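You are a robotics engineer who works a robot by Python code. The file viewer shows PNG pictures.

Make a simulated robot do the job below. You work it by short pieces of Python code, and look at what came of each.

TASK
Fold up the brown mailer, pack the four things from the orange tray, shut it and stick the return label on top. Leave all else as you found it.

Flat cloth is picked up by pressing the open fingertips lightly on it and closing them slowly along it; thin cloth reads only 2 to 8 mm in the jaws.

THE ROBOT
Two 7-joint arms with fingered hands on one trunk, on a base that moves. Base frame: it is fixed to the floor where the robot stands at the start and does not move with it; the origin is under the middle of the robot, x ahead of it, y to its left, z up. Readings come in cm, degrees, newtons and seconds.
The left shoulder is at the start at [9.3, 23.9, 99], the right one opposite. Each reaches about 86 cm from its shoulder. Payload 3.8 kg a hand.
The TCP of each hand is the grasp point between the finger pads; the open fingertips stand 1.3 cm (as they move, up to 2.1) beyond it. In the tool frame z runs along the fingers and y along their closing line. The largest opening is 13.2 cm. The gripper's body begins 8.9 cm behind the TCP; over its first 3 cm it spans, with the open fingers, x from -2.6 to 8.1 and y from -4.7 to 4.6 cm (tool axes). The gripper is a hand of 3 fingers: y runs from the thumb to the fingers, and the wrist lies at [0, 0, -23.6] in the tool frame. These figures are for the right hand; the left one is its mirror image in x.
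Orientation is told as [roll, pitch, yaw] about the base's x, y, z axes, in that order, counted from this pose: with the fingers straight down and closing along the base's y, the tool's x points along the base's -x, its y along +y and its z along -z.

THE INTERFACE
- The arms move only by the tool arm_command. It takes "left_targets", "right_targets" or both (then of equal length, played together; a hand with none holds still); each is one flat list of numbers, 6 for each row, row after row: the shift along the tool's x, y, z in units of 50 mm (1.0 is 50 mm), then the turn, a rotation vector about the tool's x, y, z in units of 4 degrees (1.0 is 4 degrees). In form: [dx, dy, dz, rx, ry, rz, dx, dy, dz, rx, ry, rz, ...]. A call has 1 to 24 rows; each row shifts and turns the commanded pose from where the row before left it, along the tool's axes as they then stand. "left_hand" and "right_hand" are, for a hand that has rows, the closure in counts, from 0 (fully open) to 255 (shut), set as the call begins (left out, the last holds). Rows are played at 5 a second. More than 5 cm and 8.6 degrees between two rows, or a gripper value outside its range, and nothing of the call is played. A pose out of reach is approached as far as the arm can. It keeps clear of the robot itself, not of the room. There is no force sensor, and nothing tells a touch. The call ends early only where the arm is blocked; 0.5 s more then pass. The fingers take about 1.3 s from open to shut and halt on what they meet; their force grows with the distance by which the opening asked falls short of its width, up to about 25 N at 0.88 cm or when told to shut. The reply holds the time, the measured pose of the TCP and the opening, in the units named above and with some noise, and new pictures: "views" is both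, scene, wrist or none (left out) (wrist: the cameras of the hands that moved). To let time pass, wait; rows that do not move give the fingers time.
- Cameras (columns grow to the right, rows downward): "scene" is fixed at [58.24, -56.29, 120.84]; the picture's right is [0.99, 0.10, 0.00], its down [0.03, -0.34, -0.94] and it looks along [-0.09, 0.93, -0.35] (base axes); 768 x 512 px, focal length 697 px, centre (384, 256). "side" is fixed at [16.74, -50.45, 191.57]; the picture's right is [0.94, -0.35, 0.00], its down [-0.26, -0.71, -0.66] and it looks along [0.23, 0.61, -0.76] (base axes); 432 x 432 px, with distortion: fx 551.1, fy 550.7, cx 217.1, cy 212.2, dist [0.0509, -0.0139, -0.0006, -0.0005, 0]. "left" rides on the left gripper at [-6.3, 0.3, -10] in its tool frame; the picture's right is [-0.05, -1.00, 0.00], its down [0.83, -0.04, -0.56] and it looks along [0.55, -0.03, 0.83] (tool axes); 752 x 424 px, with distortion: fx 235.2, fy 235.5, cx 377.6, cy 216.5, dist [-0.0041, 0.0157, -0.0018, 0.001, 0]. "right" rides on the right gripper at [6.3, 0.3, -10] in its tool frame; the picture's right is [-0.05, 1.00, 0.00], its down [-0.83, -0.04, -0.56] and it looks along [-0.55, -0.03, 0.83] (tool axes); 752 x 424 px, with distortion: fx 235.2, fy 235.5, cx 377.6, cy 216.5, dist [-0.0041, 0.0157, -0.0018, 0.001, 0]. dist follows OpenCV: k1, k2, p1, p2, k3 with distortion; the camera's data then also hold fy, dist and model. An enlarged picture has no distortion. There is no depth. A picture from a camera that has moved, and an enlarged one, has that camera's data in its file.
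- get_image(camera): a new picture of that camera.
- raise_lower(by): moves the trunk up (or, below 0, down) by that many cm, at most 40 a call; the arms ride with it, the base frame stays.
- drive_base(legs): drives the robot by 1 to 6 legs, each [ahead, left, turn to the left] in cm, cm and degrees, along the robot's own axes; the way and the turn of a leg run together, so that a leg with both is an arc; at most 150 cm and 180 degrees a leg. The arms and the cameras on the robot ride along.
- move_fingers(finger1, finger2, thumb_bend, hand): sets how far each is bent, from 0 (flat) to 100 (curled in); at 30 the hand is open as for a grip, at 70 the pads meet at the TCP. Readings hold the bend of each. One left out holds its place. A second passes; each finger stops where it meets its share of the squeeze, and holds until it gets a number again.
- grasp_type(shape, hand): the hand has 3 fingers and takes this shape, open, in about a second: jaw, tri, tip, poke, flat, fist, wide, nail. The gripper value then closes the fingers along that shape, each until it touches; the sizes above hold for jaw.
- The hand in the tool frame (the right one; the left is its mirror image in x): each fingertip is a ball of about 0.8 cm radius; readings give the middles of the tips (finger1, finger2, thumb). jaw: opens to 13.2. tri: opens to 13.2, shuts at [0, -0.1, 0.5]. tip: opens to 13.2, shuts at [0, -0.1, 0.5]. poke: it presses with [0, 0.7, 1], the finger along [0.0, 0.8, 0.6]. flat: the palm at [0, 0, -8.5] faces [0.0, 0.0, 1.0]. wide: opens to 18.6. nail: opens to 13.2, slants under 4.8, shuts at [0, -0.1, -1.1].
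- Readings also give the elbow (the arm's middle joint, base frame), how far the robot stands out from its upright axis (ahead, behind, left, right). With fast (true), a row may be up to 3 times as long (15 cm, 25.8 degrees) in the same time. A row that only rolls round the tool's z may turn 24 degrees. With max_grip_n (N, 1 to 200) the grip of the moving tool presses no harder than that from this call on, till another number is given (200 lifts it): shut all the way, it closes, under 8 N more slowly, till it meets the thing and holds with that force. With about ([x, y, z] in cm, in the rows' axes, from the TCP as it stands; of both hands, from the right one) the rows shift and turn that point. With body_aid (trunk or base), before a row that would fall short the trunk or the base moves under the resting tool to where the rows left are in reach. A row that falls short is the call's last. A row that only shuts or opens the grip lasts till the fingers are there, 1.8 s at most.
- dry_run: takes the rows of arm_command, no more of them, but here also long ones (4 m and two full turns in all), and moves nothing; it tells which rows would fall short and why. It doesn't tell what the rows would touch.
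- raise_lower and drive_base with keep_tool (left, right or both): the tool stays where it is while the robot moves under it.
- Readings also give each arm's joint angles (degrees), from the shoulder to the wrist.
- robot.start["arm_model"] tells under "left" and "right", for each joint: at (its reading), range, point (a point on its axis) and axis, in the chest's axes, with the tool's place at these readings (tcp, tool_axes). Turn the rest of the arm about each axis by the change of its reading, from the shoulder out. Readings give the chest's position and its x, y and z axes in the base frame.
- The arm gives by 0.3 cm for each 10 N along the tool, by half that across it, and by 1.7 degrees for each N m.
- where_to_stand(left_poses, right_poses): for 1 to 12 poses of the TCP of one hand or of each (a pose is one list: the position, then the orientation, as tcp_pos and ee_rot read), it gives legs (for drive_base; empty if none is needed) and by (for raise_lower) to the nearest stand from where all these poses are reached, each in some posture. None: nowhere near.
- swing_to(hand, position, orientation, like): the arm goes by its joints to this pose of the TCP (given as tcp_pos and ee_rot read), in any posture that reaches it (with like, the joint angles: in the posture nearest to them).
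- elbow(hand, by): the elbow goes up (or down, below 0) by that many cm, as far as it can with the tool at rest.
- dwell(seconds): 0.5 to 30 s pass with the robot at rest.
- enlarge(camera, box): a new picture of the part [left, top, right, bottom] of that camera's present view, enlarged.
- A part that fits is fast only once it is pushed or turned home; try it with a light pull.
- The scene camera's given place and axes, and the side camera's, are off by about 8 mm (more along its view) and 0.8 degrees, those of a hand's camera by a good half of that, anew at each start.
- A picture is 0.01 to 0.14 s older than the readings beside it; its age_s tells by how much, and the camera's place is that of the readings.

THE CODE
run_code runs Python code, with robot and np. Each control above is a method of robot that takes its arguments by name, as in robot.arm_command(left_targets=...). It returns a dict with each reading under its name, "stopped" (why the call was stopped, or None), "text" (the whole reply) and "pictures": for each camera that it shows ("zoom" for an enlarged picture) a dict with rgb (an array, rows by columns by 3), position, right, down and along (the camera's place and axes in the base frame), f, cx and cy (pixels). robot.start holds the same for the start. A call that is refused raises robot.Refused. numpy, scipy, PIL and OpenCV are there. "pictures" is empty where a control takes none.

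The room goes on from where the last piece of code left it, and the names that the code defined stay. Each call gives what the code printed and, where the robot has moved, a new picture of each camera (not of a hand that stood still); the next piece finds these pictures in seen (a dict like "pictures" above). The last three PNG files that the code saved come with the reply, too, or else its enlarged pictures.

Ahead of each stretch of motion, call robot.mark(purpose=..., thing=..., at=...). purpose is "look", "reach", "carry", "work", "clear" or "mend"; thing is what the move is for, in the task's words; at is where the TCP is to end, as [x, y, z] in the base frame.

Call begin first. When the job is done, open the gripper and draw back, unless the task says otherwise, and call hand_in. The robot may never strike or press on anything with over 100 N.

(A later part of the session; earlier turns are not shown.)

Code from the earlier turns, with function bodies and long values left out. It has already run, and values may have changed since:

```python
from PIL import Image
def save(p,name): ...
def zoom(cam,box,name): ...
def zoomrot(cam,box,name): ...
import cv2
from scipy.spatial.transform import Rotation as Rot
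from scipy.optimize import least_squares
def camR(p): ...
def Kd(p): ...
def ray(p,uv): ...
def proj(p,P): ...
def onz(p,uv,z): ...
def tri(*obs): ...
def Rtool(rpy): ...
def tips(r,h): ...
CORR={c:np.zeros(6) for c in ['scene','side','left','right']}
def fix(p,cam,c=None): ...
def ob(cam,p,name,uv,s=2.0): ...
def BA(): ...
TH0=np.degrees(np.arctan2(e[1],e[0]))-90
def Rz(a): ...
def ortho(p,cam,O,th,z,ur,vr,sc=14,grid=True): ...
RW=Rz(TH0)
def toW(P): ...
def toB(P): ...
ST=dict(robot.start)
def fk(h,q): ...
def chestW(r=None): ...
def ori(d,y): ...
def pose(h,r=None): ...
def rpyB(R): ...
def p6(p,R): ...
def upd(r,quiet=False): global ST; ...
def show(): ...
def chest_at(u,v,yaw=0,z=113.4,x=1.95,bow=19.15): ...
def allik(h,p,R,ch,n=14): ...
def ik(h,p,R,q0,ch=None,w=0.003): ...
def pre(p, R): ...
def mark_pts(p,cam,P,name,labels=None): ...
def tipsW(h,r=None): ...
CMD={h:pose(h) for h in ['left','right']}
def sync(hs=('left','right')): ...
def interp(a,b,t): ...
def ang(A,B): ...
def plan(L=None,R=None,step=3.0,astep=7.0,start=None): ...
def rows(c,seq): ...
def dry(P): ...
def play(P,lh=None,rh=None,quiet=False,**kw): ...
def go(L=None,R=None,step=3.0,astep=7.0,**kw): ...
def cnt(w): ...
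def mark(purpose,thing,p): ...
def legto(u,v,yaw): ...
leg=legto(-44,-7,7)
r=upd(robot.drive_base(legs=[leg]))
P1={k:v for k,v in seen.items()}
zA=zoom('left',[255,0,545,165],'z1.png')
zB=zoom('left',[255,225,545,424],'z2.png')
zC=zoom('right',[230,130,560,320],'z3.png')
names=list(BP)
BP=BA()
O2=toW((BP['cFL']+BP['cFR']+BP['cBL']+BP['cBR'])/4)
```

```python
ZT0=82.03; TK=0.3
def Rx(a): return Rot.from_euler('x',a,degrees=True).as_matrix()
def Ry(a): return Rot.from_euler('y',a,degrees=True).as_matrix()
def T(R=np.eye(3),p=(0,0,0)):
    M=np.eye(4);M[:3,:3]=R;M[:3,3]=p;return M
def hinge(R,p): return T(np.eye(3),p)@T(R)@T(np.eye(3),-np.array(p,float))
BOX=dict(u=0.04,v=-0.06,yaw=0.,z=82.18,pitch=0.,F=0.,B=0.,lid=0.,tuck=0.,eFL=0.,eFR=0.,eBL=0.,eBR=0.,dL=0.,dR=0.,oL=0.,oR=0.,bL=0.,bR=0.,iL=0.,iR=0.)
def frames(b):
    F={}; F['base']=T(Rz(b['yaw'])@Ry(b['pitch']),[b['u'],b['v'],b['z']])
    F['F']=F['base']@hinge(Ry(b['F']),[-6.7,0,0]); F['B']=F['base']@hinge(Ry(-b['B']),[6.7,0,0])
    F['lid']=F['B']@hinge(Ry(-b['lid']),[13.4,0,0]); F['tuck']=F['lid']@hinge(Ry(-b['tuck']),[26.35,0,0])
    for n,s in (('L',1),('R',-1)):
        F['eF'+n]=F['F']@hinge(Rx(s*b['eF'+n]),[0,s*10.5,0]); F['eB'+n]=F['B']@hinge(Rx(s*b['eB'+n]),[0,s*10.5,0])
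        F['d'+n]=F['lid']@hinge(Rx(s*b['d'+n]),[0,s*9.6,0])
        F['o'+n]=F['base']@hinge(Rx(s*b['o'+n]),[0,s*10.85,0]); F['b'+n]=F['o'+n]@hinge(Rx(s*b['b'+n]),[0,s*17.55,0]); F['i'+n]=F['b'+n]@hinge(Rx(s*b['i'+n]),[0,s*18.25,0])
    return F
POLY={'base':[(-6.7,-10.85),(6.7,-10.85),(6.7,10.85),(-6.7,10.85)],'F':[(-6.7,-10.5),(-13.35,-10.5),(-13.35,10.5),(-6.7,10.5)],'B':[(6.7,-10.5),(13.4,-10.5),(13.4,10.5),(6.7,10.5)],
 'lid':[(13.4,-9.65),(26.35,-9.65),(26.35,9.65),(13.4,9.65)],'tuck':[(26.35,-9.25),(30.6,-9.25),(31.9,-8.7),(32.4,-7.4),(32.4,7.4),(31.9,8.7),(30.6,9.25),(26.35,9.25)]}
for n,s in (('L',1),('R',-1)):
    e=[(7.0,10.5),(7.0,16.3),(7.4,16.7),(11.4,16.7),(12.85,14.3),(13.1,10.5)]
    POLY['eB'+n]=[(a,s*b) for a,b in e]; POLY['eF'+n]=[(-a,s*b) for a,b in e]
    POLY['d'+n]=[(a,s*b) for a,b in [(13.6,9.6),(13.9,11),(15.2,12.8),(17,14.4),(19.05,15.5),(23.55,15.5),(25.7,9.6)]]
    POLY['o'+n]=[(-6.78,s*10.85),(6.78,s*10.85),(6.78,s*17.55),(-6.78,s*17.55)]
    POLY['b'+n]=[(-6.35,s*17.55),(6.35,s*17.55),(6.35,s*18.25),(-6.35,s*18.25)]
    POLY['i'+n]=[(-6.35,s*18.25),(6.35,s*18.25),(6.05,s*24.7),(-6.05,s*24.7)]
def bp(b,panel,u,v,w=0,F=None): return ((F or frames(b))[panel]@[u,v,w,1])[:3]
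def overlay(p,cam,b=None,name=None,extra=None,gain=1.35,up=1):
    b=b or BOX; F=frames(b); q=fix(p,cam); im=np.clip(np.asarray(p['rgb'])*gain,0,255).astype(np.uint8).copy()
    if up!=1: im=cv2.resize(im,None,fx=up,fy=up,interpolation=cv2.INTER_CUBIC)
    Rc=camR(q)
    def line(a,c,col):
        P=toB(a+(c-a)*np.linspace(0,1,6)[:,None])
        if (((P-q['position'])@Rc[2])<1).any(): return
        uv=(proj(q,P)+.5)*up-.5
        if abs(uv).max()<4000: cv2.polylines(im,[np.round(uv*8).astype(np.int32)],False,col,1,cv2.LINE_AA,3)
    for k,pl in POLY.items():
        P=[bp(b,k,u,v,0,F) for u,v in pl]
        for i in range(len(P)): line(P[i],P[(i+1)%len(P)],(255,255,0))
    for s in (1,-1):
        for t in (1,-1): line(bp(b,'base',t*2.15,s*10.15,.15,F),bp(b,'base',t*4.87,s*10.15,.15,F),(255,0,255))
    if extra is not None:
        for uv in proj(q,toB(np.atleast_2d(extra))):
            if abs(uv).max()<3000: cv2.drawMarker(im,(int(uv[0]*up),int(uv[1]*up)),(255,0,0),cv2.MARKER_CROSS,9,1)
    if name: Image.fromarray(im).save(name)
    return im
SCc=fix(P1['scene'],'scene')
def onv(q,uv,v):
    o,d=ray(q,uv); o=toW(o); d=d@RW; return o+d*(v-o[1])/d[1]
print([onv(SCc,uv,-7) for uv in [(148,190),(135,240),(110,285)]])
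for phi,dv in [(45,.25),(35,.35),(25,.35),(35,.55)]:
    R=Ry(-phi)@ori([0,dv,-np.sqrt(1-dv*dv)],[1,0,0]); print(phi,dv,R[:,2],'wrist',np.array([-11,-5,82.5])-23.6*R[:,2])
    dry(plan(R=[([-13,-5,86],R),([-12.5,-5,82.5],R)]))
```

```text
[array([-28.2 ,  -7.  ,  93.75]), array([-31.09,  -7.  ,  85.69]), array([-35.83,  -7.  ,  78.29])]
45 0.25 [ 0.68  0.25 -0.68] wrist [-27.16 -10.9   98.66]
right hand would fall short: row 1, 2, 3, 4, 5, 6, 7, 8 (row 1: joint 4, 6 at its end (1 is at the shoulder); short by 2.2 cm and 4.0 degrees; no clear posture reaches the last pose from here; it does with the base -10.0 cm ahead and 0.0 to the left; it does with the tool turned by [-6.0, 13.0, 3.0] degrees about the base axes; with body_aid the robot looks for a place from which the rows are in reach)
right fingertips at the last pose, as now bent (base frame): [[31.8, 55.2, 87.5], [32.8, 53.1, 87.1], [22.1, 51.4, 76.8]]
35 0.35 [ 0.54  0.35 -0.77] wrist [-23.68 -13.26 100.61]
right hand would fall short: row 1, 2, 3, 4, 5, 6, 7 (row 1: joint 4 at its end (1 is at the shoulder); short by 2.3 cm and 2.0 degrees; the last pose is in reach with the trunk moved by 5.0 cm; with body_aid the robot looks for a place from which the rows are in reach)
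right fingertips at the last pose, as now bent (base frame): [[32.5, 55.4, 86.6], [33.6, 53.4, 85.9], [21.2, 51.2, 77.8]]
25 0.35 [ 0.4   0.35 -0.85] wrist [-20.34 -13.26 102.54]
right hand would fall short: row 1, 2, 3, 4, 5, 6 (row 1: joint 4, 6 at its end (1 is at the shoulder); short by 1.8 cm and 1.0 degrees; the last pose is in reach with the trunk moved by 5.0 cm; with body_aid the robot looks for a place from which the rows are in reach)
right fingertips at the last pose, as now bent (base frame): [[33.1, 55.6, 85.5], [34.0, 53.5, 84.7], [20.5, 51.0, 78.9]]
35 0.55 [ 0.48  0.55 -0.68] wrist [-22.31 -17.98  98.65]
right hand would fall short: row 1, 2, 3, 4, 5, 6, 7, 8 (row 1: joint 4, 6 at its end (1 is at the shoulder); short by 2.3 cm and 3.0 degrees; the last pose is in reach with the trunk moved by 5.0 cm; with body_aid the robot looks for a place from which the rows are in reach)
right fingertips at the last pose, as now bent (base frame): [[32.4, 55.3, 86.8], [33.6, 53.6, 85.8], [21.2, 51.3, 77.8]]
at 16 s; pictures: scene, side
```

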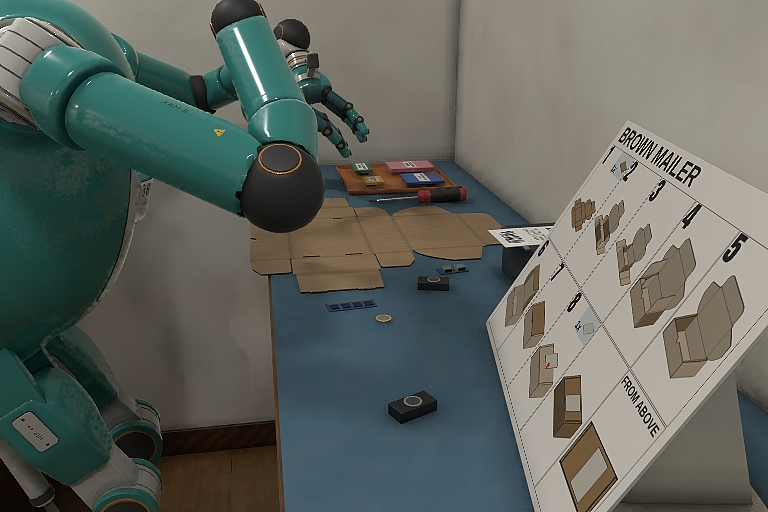

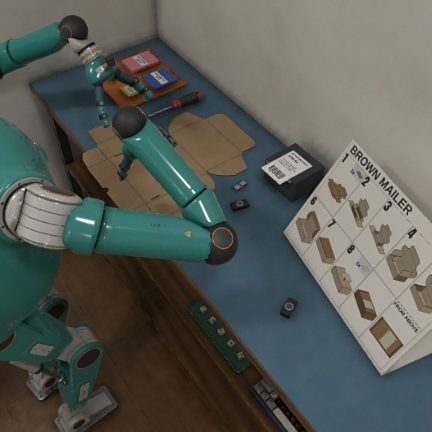

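```python
zd=zoom('left',[500,200,752,424],'z1.png')
Image.fromarray(np.clip(np.asarray(zd['rgb'])*2.2,0,255).astype(np.uint8)).save('z1.png')
def chk(h,seq,ch,q0,pr=True):
    q=np.array(q0,float); out=[]
    for p,R in seq:
        q,e,el=ik(h,p,R,q,ch); w=np.array(p)-23.6*R[:,2]
        out.append((q.round(0),round(e,2),el.round(0),w.round(0)))
        if pr: print('  ',h[0],*out[-1])
    return out
def Rh(phi,dv,y=(1,0,0)): return Ry(-phi)@ori([0,dv,-np.sqrt(1-dv*dv)],y)
seqR=[([-8,-8,94],Rh(20,.4)),([-13.5,-5,82.5],Rh(38,.35)),([-4.5,-5,86.5],Rh(0,.35)),([-7,-5,94],Rh(-5,.45)),([1,-3,83.5],Rh(5,.6)),([0,-13,86],Rh(0,.3)),([0,-24,85],Rh(10,.6,(0,1,0))),([0,-11,95],Rh(10,.2,(0,1,0))),([0,-10,85],Rh(10,0,(0,1,0)))]
seqL=[([1.5,5,83.5],Rh(5,-.65)),([14,9,85],ori([.4,-.85,-.34],[0,0,-1])),([3,9,91],ori([.3,-.88,-.35],[1,0,0])),([0,13,86],Rh(0,-.3)),([-6.7,6,86],Rh(0,-.6)),([0,24,85],Rh(10,-.6,(0,-1,0))),([0,11,95],Rh(10,-.2,(0,-1,0))),([0,10,85],Rh(10,0,(0,-1,0)))]
for st in [(-49,-10,0),(-50,-9,4)]:
    ch=chest_at(*st); print(st)
    chk('right',seqR,ch,ST['right_joint angles']); chk('left',seqL,ch,ST['left_joint angles'])
```

```text
(-49, -10, 0)
   r [ 75.  36. -43. 129.  58. -96.  87.] 0.0 [-15. -44. 100.] [-15. -17. 114.]
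   r [ 64.  28. -73. 135.  11. -96.  95.] 0.0 [-19. -41.  93.] [-27. -13. 100.]
   r [ 71.  24. -40. 102.  64. -98.  73.] 0.0 [-16. -38.  96.] [ -4. -13. 109.]
   r [  74.   25.  -31.  106.   75. -103.   80.] 0.0 [-15. -38.  98.] [ -5. -16. 115.]
   r [ 64.  24. -35.  93.  63. -78.  56.] 0.0 [-18. -39.  93.] [ -1. -17. 102.]
   r [ 71.  33. -37.  98.  68. -98.  63.] 0.0 [-16. -43.  98.] [  0. -20. 109.]
   r [ 47.  50. -20. 107.  81. -78. -51.] 0.0 [-26. -55.  95.] [ -3. -38. 104.]
   r [  83.   32.  -38.  104.   67. -107.  -17.] 0.0 [-13. -40. 103.] [ -4. -16. 118.]
   r [  80.   26.  -51.   97.   56. -105.  -16.] 0.0 [-13. -37. 101.] [ -4. -10. 108.]
   l [ 50.  54. -26.  98.  91. -73.  33.] 0.0 [-25.  36.  97.] [ -0.  20. 101.]
   l [ 49.  47. -19.  71. 116. -55. 106.] 0.0 [-25.  33.  94.] [ 5. 29. 93.]
   l [ 33.  50.  -3.  99. 108. -63.  25.] 0.0 [-32.  37.  93.] [-4. 30. 99.]
   l [ 57.  59. -26. 101.  83. -94.  43.] 0.0 [-24.  37. 101.] [  0.  20. 109.]
   l [ 42.  56. -16. 115.  90. -83.  46.] 0.0 [-29.  38.  96.] [ -7.  20. 105.]
   l [ 34.  61.  -0.  90.  95. -87. -80.] 0.0 [-33.  41.  98.] [ -3.  38. 104.]
   l [  63.   55.  -18.  113.   76. -108.  -37.] 0.0 [-21.  35. 102.] [ -4.  16. 118.]
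   l [  61.   50.  -32.  112.   59. -105.  -34.] 0.0 [-21.  33.  99.] [ -4.  10. 108.]
(-50, -9, 4)
   r [ 72.  42. -39. 132.  59. -96.  87.] 0.0 [-15. -44. 100.] [-15. -17. 114.]
   r [ 61.  33. -70. 138.  10. -97.  94.] 0.0 [-19. -41.  92.] [-27. -13. 100.]
   r [ 68.  29. -36. 105.  65. -99.  73.] 0.0 [-16. -38.  96.] [ -4. -13. 109.]
   r [  71.   30.  -28.  109.   76. -103.   80.] 0.0 [-15. -38.  98.] [ -5. -16. 115.]
   r [ 61.  28. -32.  96.  64. -79.  56.] 0.0 [-18. -39.  93.] [ -1. -17. 102.]
   r [ 67.  38. -33. 100.  69. -99.  63.] 0.0 [-16. -43.  98.] [  0. -20. 109.]
   r [ 41.  53. -13. 108.  82. -79. -52.] 0.0 [-27. -54.  95.] [ -3. -38. 104.]
   r [  78.   36.  -34.  107.   66. -109.  -18.] 0.0 [-13. -40. 102.] [ -4. -16. 118.]
   r [  76.   31.  -47.  100.   55. -107.  -17.] 0.0 [-13. -37. 100.] [ -4. -10. 108.]
   l [ 58.  47. -31.  91.  90. -75.  32.] 0.0 [-26.  35.  97.] [ -0.  20. 101.]
   l [ 57.  40. -21.  63. 112. -58. 105.] 0.0 [-25.  32.  95.] [ 5. 29. 93.]
   l [ 42.  46.  -9.  94. 105. -65.  25.] 0.0 [-33.  37.  92.] [-4. 30. 99.]
   l [ 65.  53. -32.  95.  81. -95.  42.] 0.0 [-24.  36. 101.] [  0.  20. 109.]
   l [ 50.  51. -23. 110.  88. -84.  46.] 0.0 [-29.  37.  96.] [ -7.  20. 105.]
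   l [ 45.  58.  -9.  86.  94. -87. -80.] 0.0 [-33.  41.  98.] [ -3.  38. 104.]
   l [  71.   50.  -25.  107.   74. -106.  -38.] 0.0 [-22.  35. 103.] [ -4.  16. 118.]
   l [  68.   45.  -38.  106.   58. -103.  -35.] 0.0 [-22.  32. 100.] [ -4.  10. 108.]
at 16 s; pictures: z1.png
```

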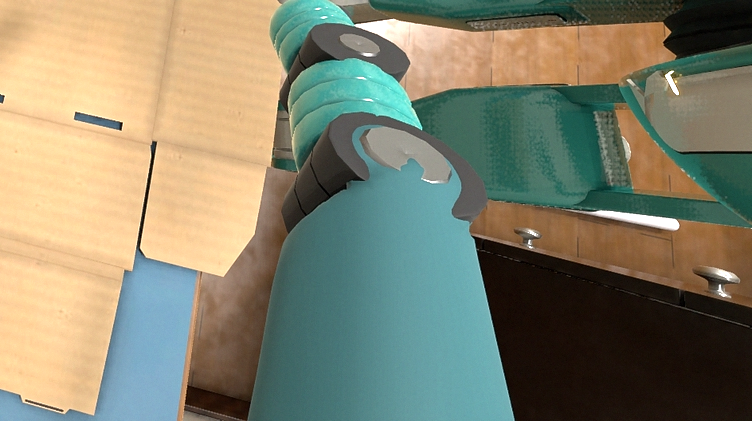

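```python
leg=legto(-49.5,-10.3,0); print(leg)
mark('reach','brown mailer',[-4,1,98])
r=upd(robot.drive_base(legs=[leg])); sync(); print(r['robot x, y, heading'],toW(r['robot x, y, heading'][:2]+[0]))
RLh=Rh(5,-.65); RRk=Rh(38,.35)
P=plan(L=[([1.5,5,86.5],RLh)],R=[([-13,-7,92],Rh(30,.4)),([-14.5,-5,86],RRk)],step=2.5)
dry(P)
```

```text
[-5.382330581282007, -3.3508966262421063, -6.593355128070371]
left p [-2.88 -0.08 97.83] z [ 0.1 -0.7 -0.7] y [0.99 0.07 0.08] w 13.19 q [ 58.  58. -19. 116.  96. -76.  59.] elb [-23.  37. 102.]
right p [-10.92 -19.1   97.96] z [ 0.35  0.35 -0.87] y [ 0.94 -0.13  0.33] w 13.2 q [  69.   52.  -26.  144.   73. -101.   93.] elb [-19. -53. 103.]
[-6.81, 38.26, 14.8] [-48.89 -10.15   0.  ]
right hand would fall short: row 1 (row 1: joint 4, 6 at its end (1 is at the shoulder); short by 0.6 cm and 1.0 degrees; another posture of the arm reaches the last pose; with body_aid the robot looks for a place from which the rows are in reach)
left fingertips at the last pose, as now bent (base frame): [[45.4, 66.5, 87.7], [45.0, 68.2, 86.1], [30.8, 63.6, 85.7]]
right fingertips at the last pose, as now bent (base frame): [[30.4, 54.8, 90.6], [31.5, 52.8, 89.9], [19.5, 50.7, 81.1]]
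at 18 s; pictures: scene, right, left, side
```

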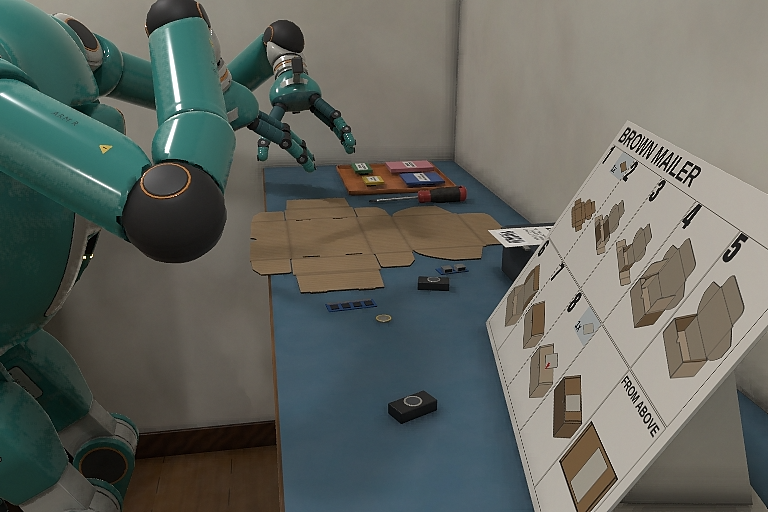

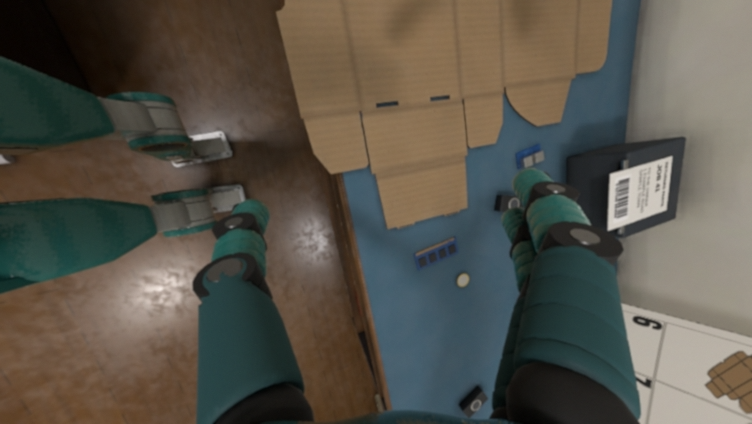

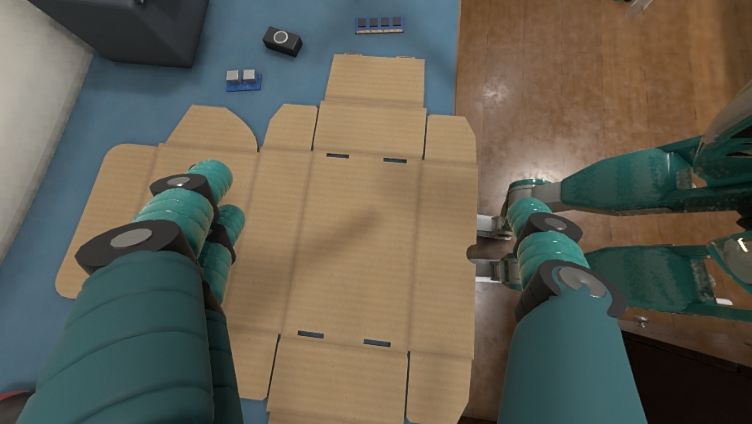

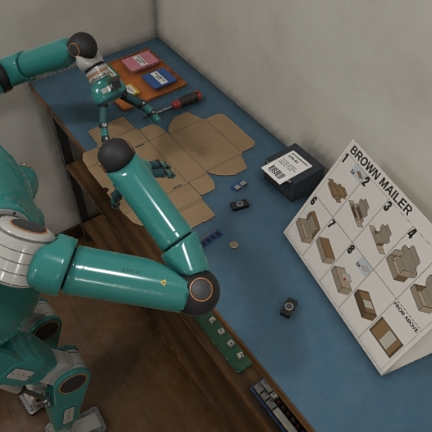

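```python
P=plan(L=[([-1,3,93],Rh(5,-.67)),([1.5,5,86.5],RLh)],R=[([-9.5,-10,93],Rh(22,.37)),([-14.5,-5,86],RRk)],step=2.5)
r=dry(P)
if 'fall short' not in r['text']:
    mark('reach','brown mailer',[-14.5,-5,86])
    r=play(P,lh=255,rh=cnt(3.6))
    for h in ('left','right'): print(r[h+'_bend'],r[h+'_fingertips'],tipsW(h))
```

```text
every row is in reach
left fingertips at the last pose, as now bent (base frame): [[45.4, 66.4, 87.7], [45.0, 68.2, 86.1], [30.8, 63.6, 85.7]]
right fingertips at the last pose, as now bent (base frame): [[30.4, 54.8, 90.6], [31.5, 52.8, 89.9], [19.5, 50.7, 81.1]]
left p [ 1.37  4.9  86.73] z [ 0.06 -0.65 -0.75] y [ 1.   -0.01  0.08] w 8.5 q [ 52.  55. -24. 100.  93. -76.  36.] elb [-25.  36.  98.]
right p [-14.78  -5.14  86.19] z [ 0.58  0.35 -0.74] y [ 0.79 -0.    0.62] w 4.28 q [  72.   27.  -74.  140.   17. -103.  101.] elb [-16. -39.  96.]
 err left [-0.13 -0.1   0.23] 0.7
 err right [-0.28 -0.14  0.19] 0.3
[46.0, 46.0, 43.0] [[-1.23, 4.82, 0.5], [1.18, 4.84, 0.55], [0.07, -5.31, 0.55]] [[ 6.12  3.6  87.56]
 [ 6.29  5.39 85.96]
 [-3.89  4.64 85.82]]
[64.0, 64.0, 44.0] [[1.22, 2.6, -1.15], [-1.21, 2.61, -1.05], [0.06, -3.12, -0.99]] [[-13.66  -4.4   88.98]
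 [-13.08  -6.64  88.25]
 [-17.82  -5.42  85.01]]
at 20 s; pictures: scene, right, left, side
```

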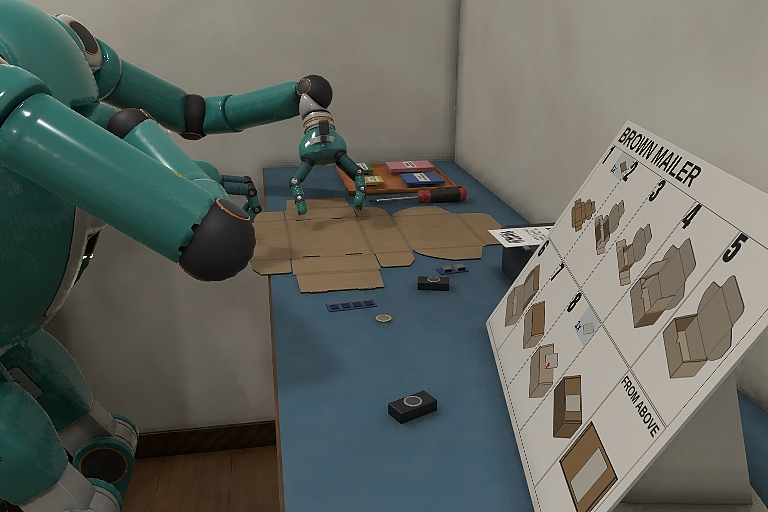

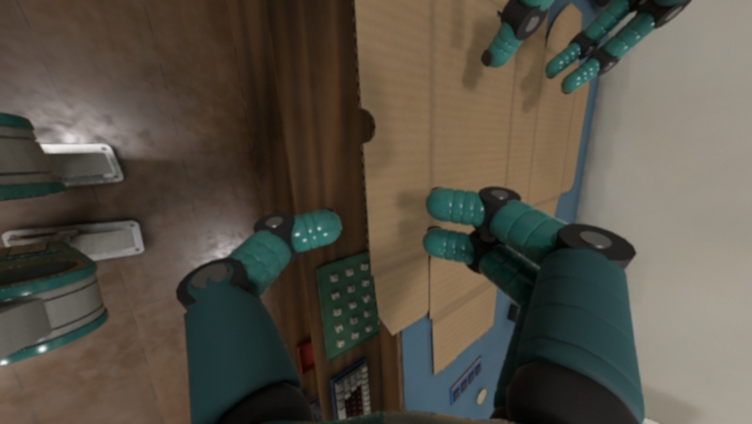

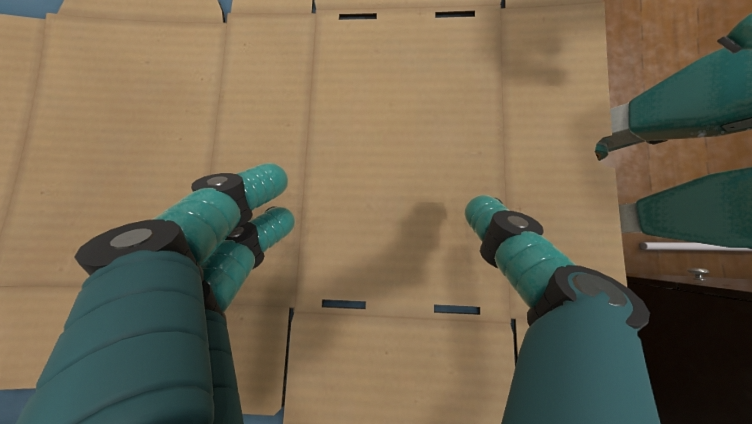

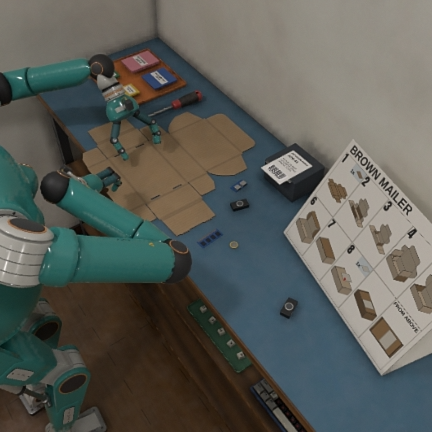

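```python
def refresh(cam='scene',quiet=False):
    r=robot.get_image(camera=cam)
    if 'left_tcp_pos' in r: upd(r,quiet)
    return r
r=refresh(); print(r['text'][:200])
for h in ('left','right'): print(ST[h+'_bend'],ST[h+'_fingertips'],pose(h)[0]-CMD[h][0])
z=zoom('right',[170,150,640,330],'z1.png')
z=zoom('scene',[270,100,400,230],'z2.png')
```

```text
taken
[46.0, 46.0, 43.0] [[-1.23, 4.82, 0.5], [1.18, 4.84, 0.55], [0.07, -5.31, 0.55]] [-0.13 -0.1   0.23]
[64.0, 64.0, 44.0] [[1.22, 2.6, -1.15], [-1.21, 2.61, -1.05], [0.06, -3.12, -0.99]] [-0.28 -0.14  0.19]
at 22 s; pictures: z1.png, z2.png
```

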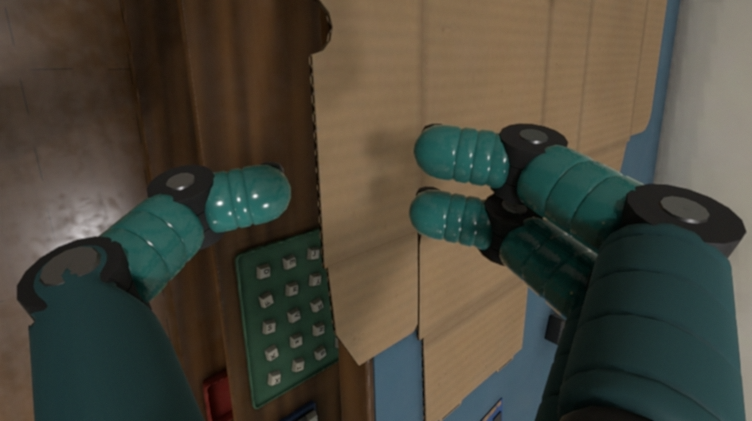

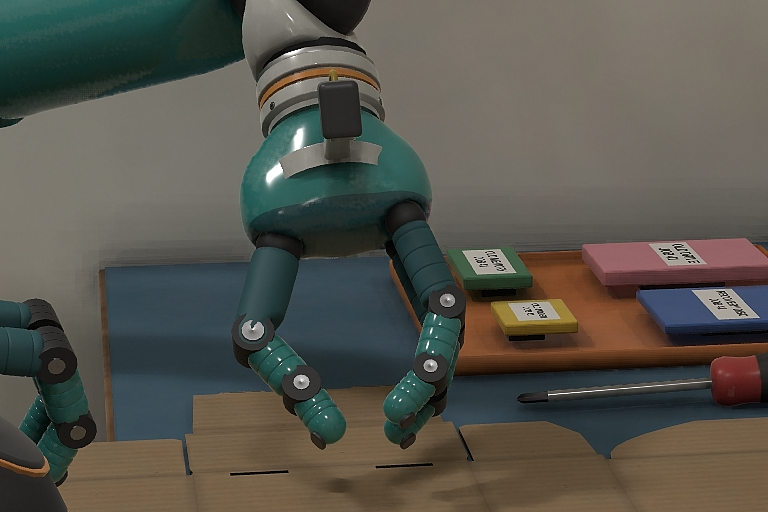

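```python
r=robot.dry_run(left_targets=[0,0,0,0,0,0]); print(r.keys()); print(r['text'])
def tool_yz(pic,cam,h,uv,x,st=None):
    p,R=pose(h,st); o,d=ray(fix(pic,cam),uv); o=R.T@(toW(o)-p); d=R.T@(d@RW); return (o+d*(x-o[0])/d[0])[1:]
zr=zoom('right',[170,150,640,330],'z1.png')
print('R nail thumb',[tool_yz(zr,'right','right',uv,x) for uv,x in [((66,268),1.3),((180,181),1.1),((262,195),0)]])
print('R nail finger',[tool_yz(zr,'right','right',uv,x) for uv,x in [((684,208),2.4),((532,135),2.2),((441,153),1.2)]])
print('L jaw thumb',[tool_yz(z,'scene','left',uv,x) for uv,x in [((279,247),0),((253,329),-1.3),((301,382),-1.1),((328,426),0),((322,447),0)]])
print('L jaw finger',[tool_yz(z,'scene','left',uv,x) for uv,x in [((406,218),-1.2),((447,300),-2.4),((430,366),-2.2),((401,408),-1.2),((404,428),-1.2)]])
```

```text
dict_keys(['stopped', 'text', 'every row is in reach', 'left fingertips at the last pose, as now bent (base frame)', 'pictures'])
every row is in reach
left fingertips at the last pose, as now bent (base frame): [[39.0, 64.7, 87.0], [38.7, 66.5, 85.5], [36.6, 65.1, 86.1]]
R nail thumb [array([-5.88, -5.05]), array([-4.72, -1.76]), array([-2.71, -1.09])]
R nail finger [array([ 5.74, -5.24]), array([ 4.53, -2.05]), array([ 2.62, -1.07])]
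L jaw thumb [array([-2.93, -8.94]), array([-4.72, -4.19]), array([-2.89, -1.31]), array([-1.93,  0.55]), array([-2.34,  1.55])]
L jaw finger [array([ 3.11, -9.03]), array([ 4.24, -3.91]), array([ 2.98, -0.79]), array([1.43, 0.66]), array([1.42, 1.67])]
at 23 s; pictures: scene, left, side, z1.png
```

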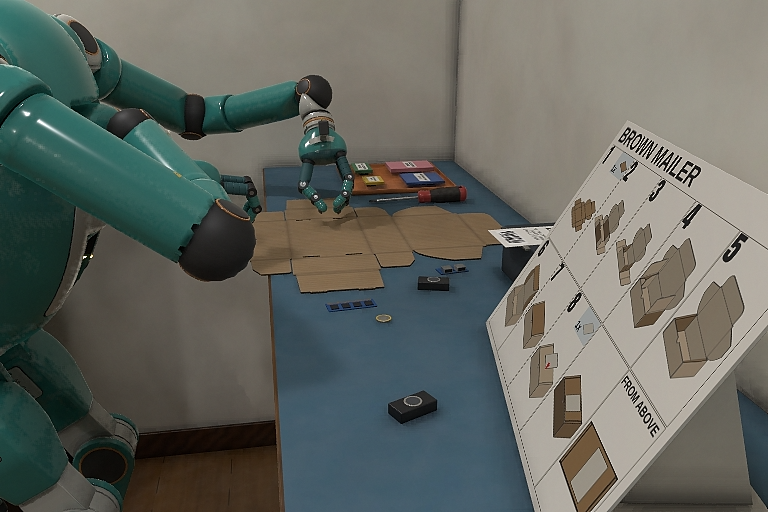

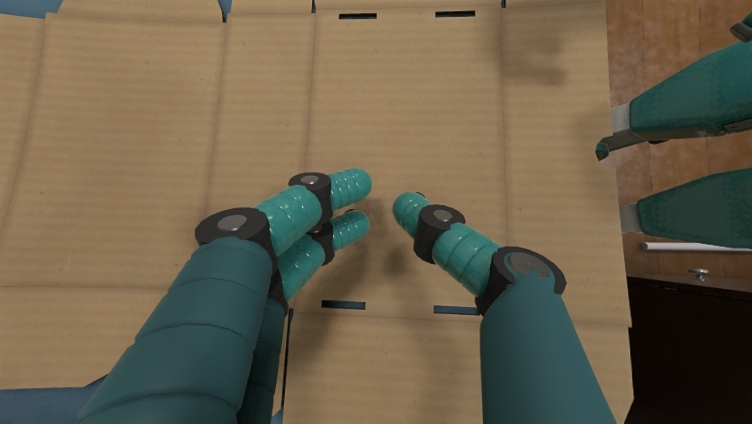

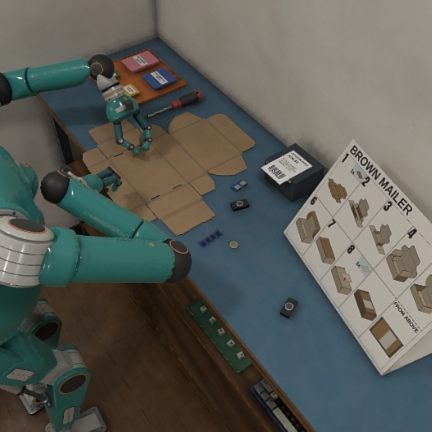

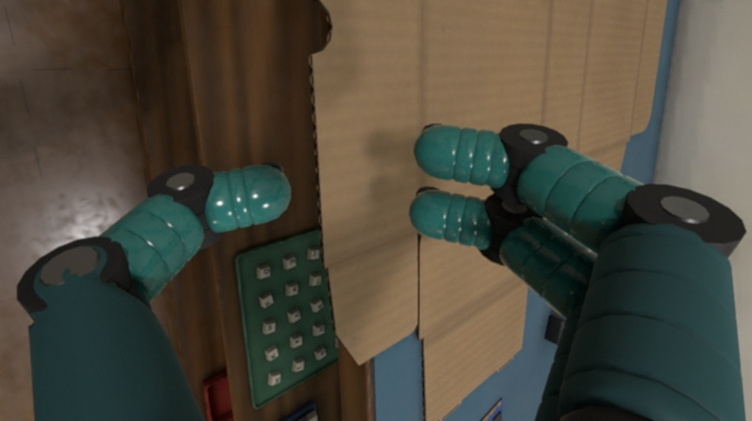

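```python
TH_R=np.array([0.03,-2.75,-1.05])
def at(pt,R,off): return (np.array(pt,float)-R@np.array(off,float),R)
def fw(theta,r=5.6,v=-5.,gap=0.95):
    t=np.radians(theta); return np.array([BOX['u']-6.7-r*np.cos(t)-gap*np.sin(t),v,82.18+r*np.sin(t)-gap*np.cos(t)])
Rk=Rh(35,.35)
P=plan(L=[([1.5,5,85.0],RLh),([1.5,5,84.15],RLh)],R=[at([-15.3,-5,81.2],Rk,TH_R),at([-12.4,-5,80.6],Rk,TH_R)],step=[1.5,1.0])
r=dry(P)
mark('reach','front wall of the brown mailer',P['right'][-1][0])
r=play(P)
for h in ('left','right'): print(r[h+'_bend'],r[h+'_fingertips'],tipsW(h))
```

```text
every row is in reach
left fingertips at the last pose, as now bent (base frame): [[39.0, 64.7, 84.7], [38.7, 66.5, 83.2], [36.6, 65.1, 83.8]]
right fingertips at the last pose, as now bent (base frame): [[30.8, 54.7, 84.1], [31.8, 52.6, 83.4], [27.0, 52.5, 80.7]]
left p [ 1.36  5.02 84.46] z [ 0.06 -0.65 -0.75] y [ 1.   -0.01  0.08] w 0.02 q [ 50.  54. -25.  98.  92. -74.  33.] elb [-25.  36.  97.]
right p [-9.55 -4.82 81.54] z [ 0.54  0.34 -0.77] y [ 0.82 -0.01  0.57] w 3.66 q [ 70.  32. -72. 128.  20. -87.  96.] elb [-17. -42.  96.]
 err left [-0.14  0.02  0.31] 0.6
 err right [ 0.03 -0.16  0.18] 0.5
[73.0, 73.0, 73.0] [[-1.27, -0.05, 0.39], [1.17, -0.05, 0.43], [-0.02, -0.18, 0.26]] [[ 1.25  3.8  84.99]
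 [ 1.4   5.62 83.37]
 [ 1.19  4.83 84.26]]
[63.0, 63.0, 47.0] [[1.22, 2.6, -1.15], [-1.21, 2.61, -1.05], [0.05, -2.81, -1.14]] [[ -8.28  -4.08  84.26]
 [ -7.75  -6.33  83.5 ]
 [-12.48  -5.15  80.82]]
at 25 s; pictures: scene, right, left, side
```

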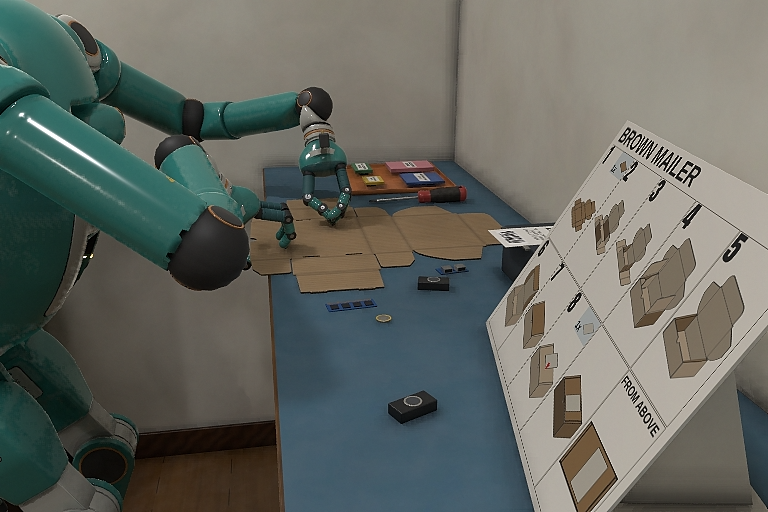

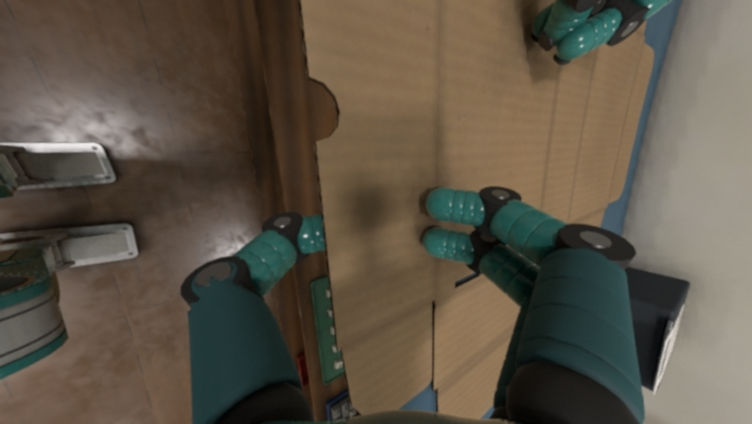

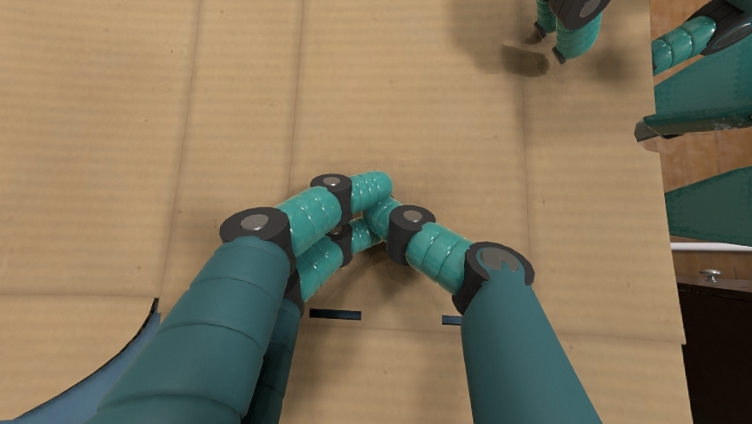

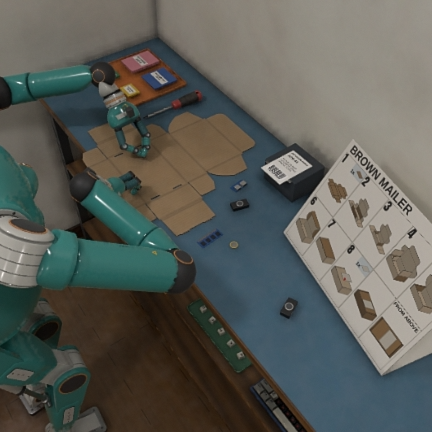

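```python
ths=[0,10,22,34,46,58,70,82,94,104,112]
Rs=[at(fw(t),Rh(35*(1-t/112),.35),TH_R) for t in ths]
P=plan(L=[([1.5,5,83.8],RLh)],R=Rs,step=1.5)
r=dry(P)
mark('work','front wall of the brown mailer',P['right'][-1][0])
r=play(P)
for h in ('left','right'): print(r[h+'_bend'],r[h+'_fingertips'],tipsW(h))
```

```text
every row is in reach
left fingertips at the last pose, as now bent (base frame): [[38.2, 64.6, 84.5], [37.9, 66.4, 82.9], [37.8, 65.7, 83.9]]
right fingertips at the last pose, as now bent (base frame): [[38.7, 56.8, 88.2], [39.3, 54.6, 87.4], [33.8, 54.3, 87.9]]
left p [ 1.36  4.97 84.42] z [ 0.06 -0.65 -0.75] y [ 1.   -0.01  0.09] w 0.02 q [ 50.  54. -25.  98.  92. -74.  33.] elb [-25.  36.  97.]
right p [-2.79 -4.77 87.03] z [ 0.    0.36 -0.93] y [1.   0.01 0.  ] w 3.5 q [ 80.  31. -50.  98.  74. -87.  75.] elb [-13. -40. 101.]
 err left [-0.14 -0.03  0.62] 0.6
 err right [-0.1  -0.11  0.3 ] 0.6
[73.0, 73.0, 73.0] [[-1.27, -0.05, 0.39], [1.15, 0.02, 0.31], [0.01, -0.22, 0.04]] [[ 1.26  3.76 84.95]
 [ 1.48  5.64 83.44]
 [ 1.15  4.95 84.36]]
[63.0, 63.0, 49.0] [[1.22, 2.6, -1.15], [-1.21, 2.61, -1.05], [0.01, -2.47, -1.26]] [[-0.2  -4.02 88.55]
 [-0.17 -6.25 87.59]
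 [-5.26 -5.23 88.2 ]]
at 29 s; pictures: scene, right, side
```

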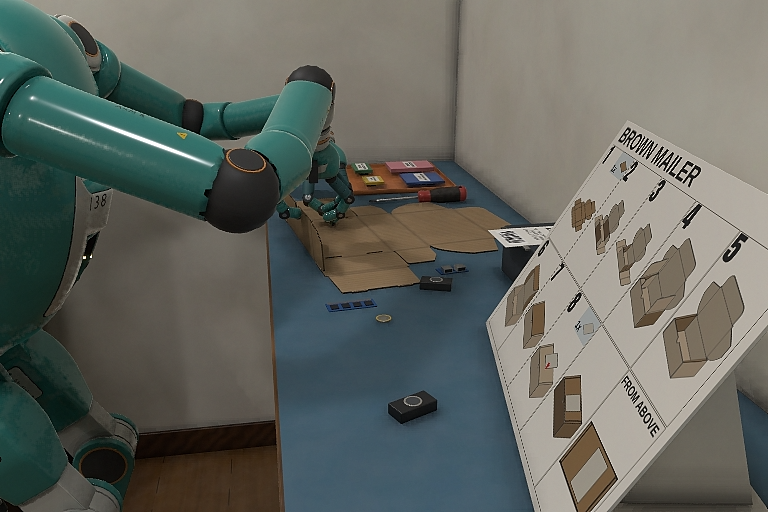

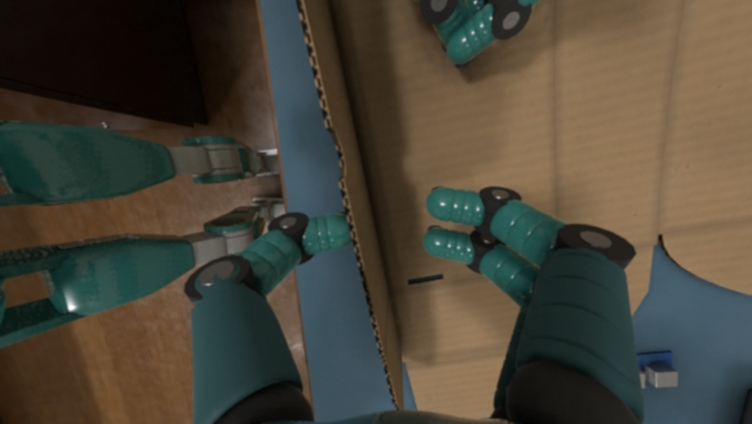

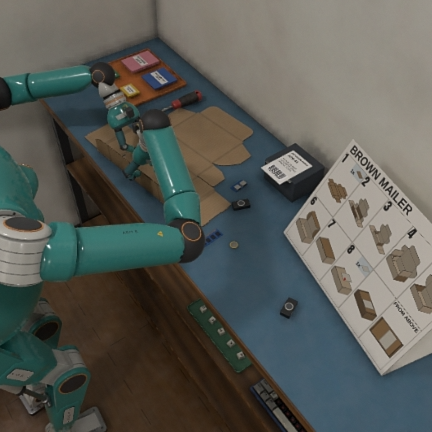

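```python
def grab(cam): 
    r=robot.get_image(camera=cam); return r['pictures'][cam]
def fit(obs,free,b0=None,prior=None,setb=True):
    b=dict(b0 or BOX); x0=np.array([b[k] for k in free],float)
    Q=[fix(p,c) for p,c,_,_,_ in obs]
    def res(x):
        b.update(dict(zip(free,x))); F=frames(b); r=[]
        for q,(p,c,pan,pt,uv) in zip(Q,obs):
            pt=list(pt)+[0.15]*(3-len(pt)); P=toB(bp(b,pan,*pt,F=F)); d=(P-q['position'])@camR(q)[2]
            r.append((proj(q,P)[0]-uv)*d/q['f'])
        r.append((x-x0)*0.002); return np.concatenate(r)
    s=least_squares(res,x0); r=res(s.x)[:2*len(obs)].reshape(-1,2)
    print({k:round(b[k],2) for k in free},'res cm',np.linalg.norm(r,axis=1))
    if setb: BOX.update(b)
    return b
pl=grab('left'); save(pl,'z1.png')
zs_=zoom('scene',[270,170,520,310],'z2.png')
zr=zoom('right',[230,0,752,424],'z3.png')
```

```text
at 29 s; pictures: z1.png, z2.png, z3.png
```

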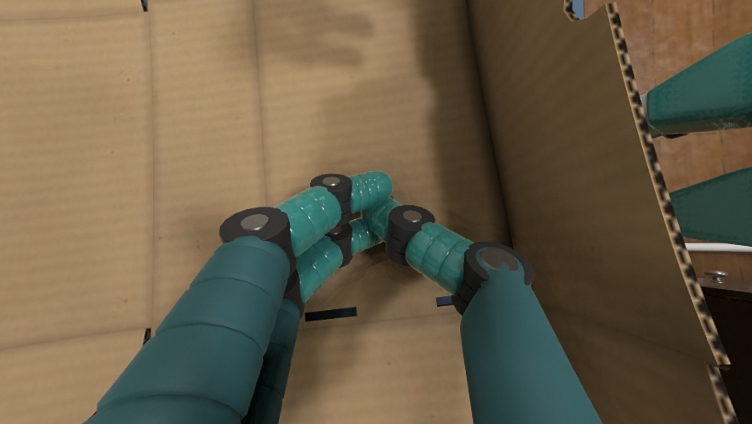

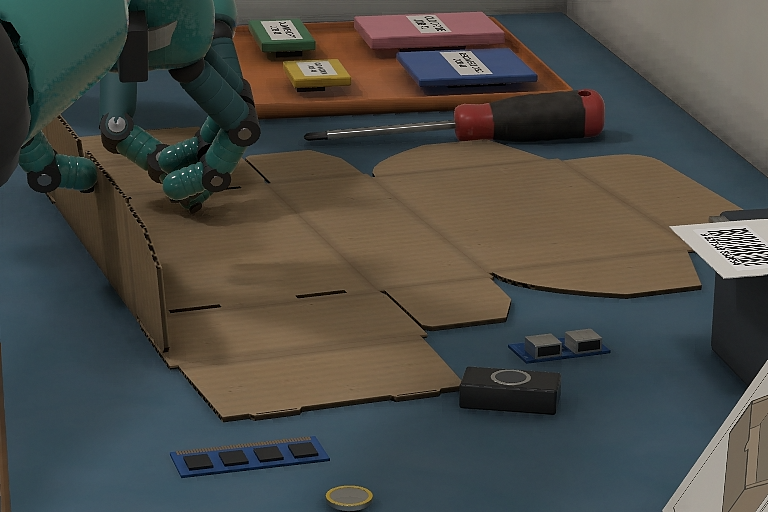

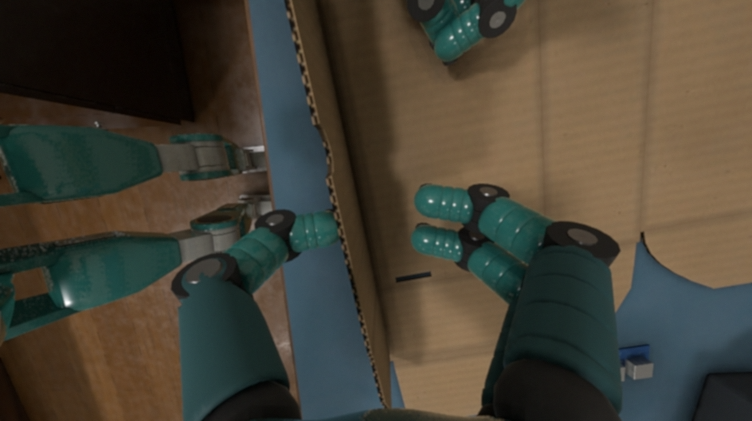

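```python
obs=[(pl,'left','base',(4.87,10.15),(306,317)),(pl,'left','base',(2.15,10.15),(356,311)),(pl,'left','base',(-2.15,10.15),(437,301)),
(zs_,'scene','base',(-4.87,-10.15),(171,311)),(zs_,'scene','base',(-2.15,-10.15),(220,307)),(zs_,'scene','base',(2.15,-10.15),(297,296)),(zs_,'scene','base',(4.87,-10.15),(345,292)),
(zs_,'scene','iR',(-6.05,-24.7),(223,416)),(zs_,'scene','dR',(23.55,-15.5),(701,286)),(zr,'right','base',(-4.87,-10.15),(397,279)),(zr,'right','base',(-2.15,-10.15),(431,274)),
(pl,'left','F',(-13.35,10.5,0),(727,364)),(pl,'left','F',(-13.35,1.05,0),(612,4))]
BOX['yaw']=12;BOX['F']=80
b=fit(obs,['u','v','yaw','F'])
overlay(zs_,'scene',name='z1.png'); overlay(pl,'left',name='z2.png');
```

```text
{'u': np.float64(2.03), 'v': np.float64(-0.36), 'yaw': np.float64(8.63), 'F': np.float64(85.04)} res cm [0.17 0.13 0.06 0.06 0.11 0.01 0.06 0.1  0.03 0.17 0.25 0.16 0.16]
at 29 s; pictures: z1.png, z2.png
```

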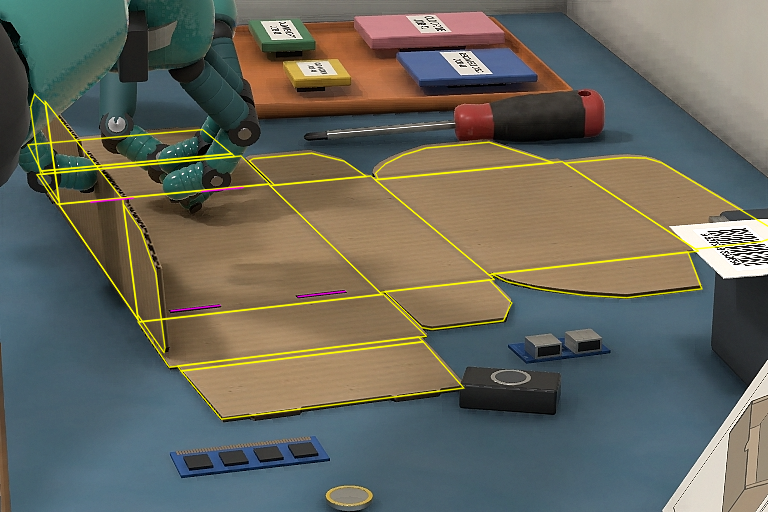

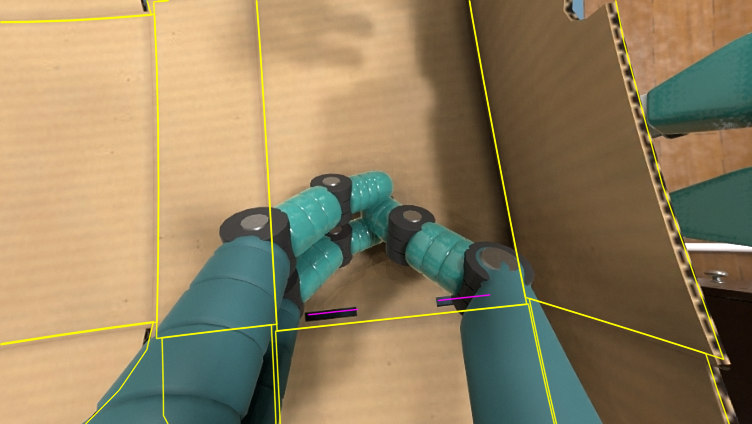

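```python
def boxR(b=None): return Rz((b or BOX)['yaw'])
def boxP(u,v,h,b=None):
    b=b or BOX; return np.array([b['u'],b['v'],b['z']])+Rz(b['yaw'])@np.array([u,v,h])
def inbox(P,b=None):
    b=b or BOX; return (np.array(P)-[b['u'],b['v'],b['z']])@Rz(b['yaw'])
print(inbox(tipsW('right')),inbox(tipsW('left')))
Rp=boxR()@Rh(12,.25)
PIN=np.array([0,0,-1.1])
tg=at(boxP(-7.9,-4,4.3),Rp,PIN)
mark('reach','front wall of the brown mailer',tg[0])
r=go(R=[tg],step=0.8,astep=4)
print(inbox(tipsW('right')))
pl=grab('left'); overlay(pl,'left',name='z1.png')
zs_=zoom('scene',[250,170,430,300],'z2.png'); overlay(zs_,'scene',name='z2.png');
```

```text
[[-2.75 -3.28  6.37]
 [-3.06 -5.49  5.41]
 [-7.93 -3.71  6.02]] [[-0.14  4.19  2.77]
 [ 0.36  6.02  1.26]
 [-0.07  5.39  2.18]]
left p [ 1.37  4.97 84.42] z [ 0.06 -0.65 -0.75] y [ 1.   -0.01  0.09] w 0.02 q [ 50.  54. -25.  98.  92. -74.  33.] elb [-25.  36.  97.]
right p [-5.04 -5.25 85.41] z [ 0.16  0.28 -0.95] y [0.97 0.15 0.2 ] w 3.58 q [ 80.  32. -57. 109.  62. -88.  76.] elb [-13. -41. 101.]
 err right [-0.04 -0.06 -0.03] 0.2
[[ -5.47  -2.88   5.15]
 [ -5.32  -5.21   4.47]
 [-10.61  -4.06   3.74]]
at 30 s; pictures: scene, right, side, z1.png, z2.png
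```

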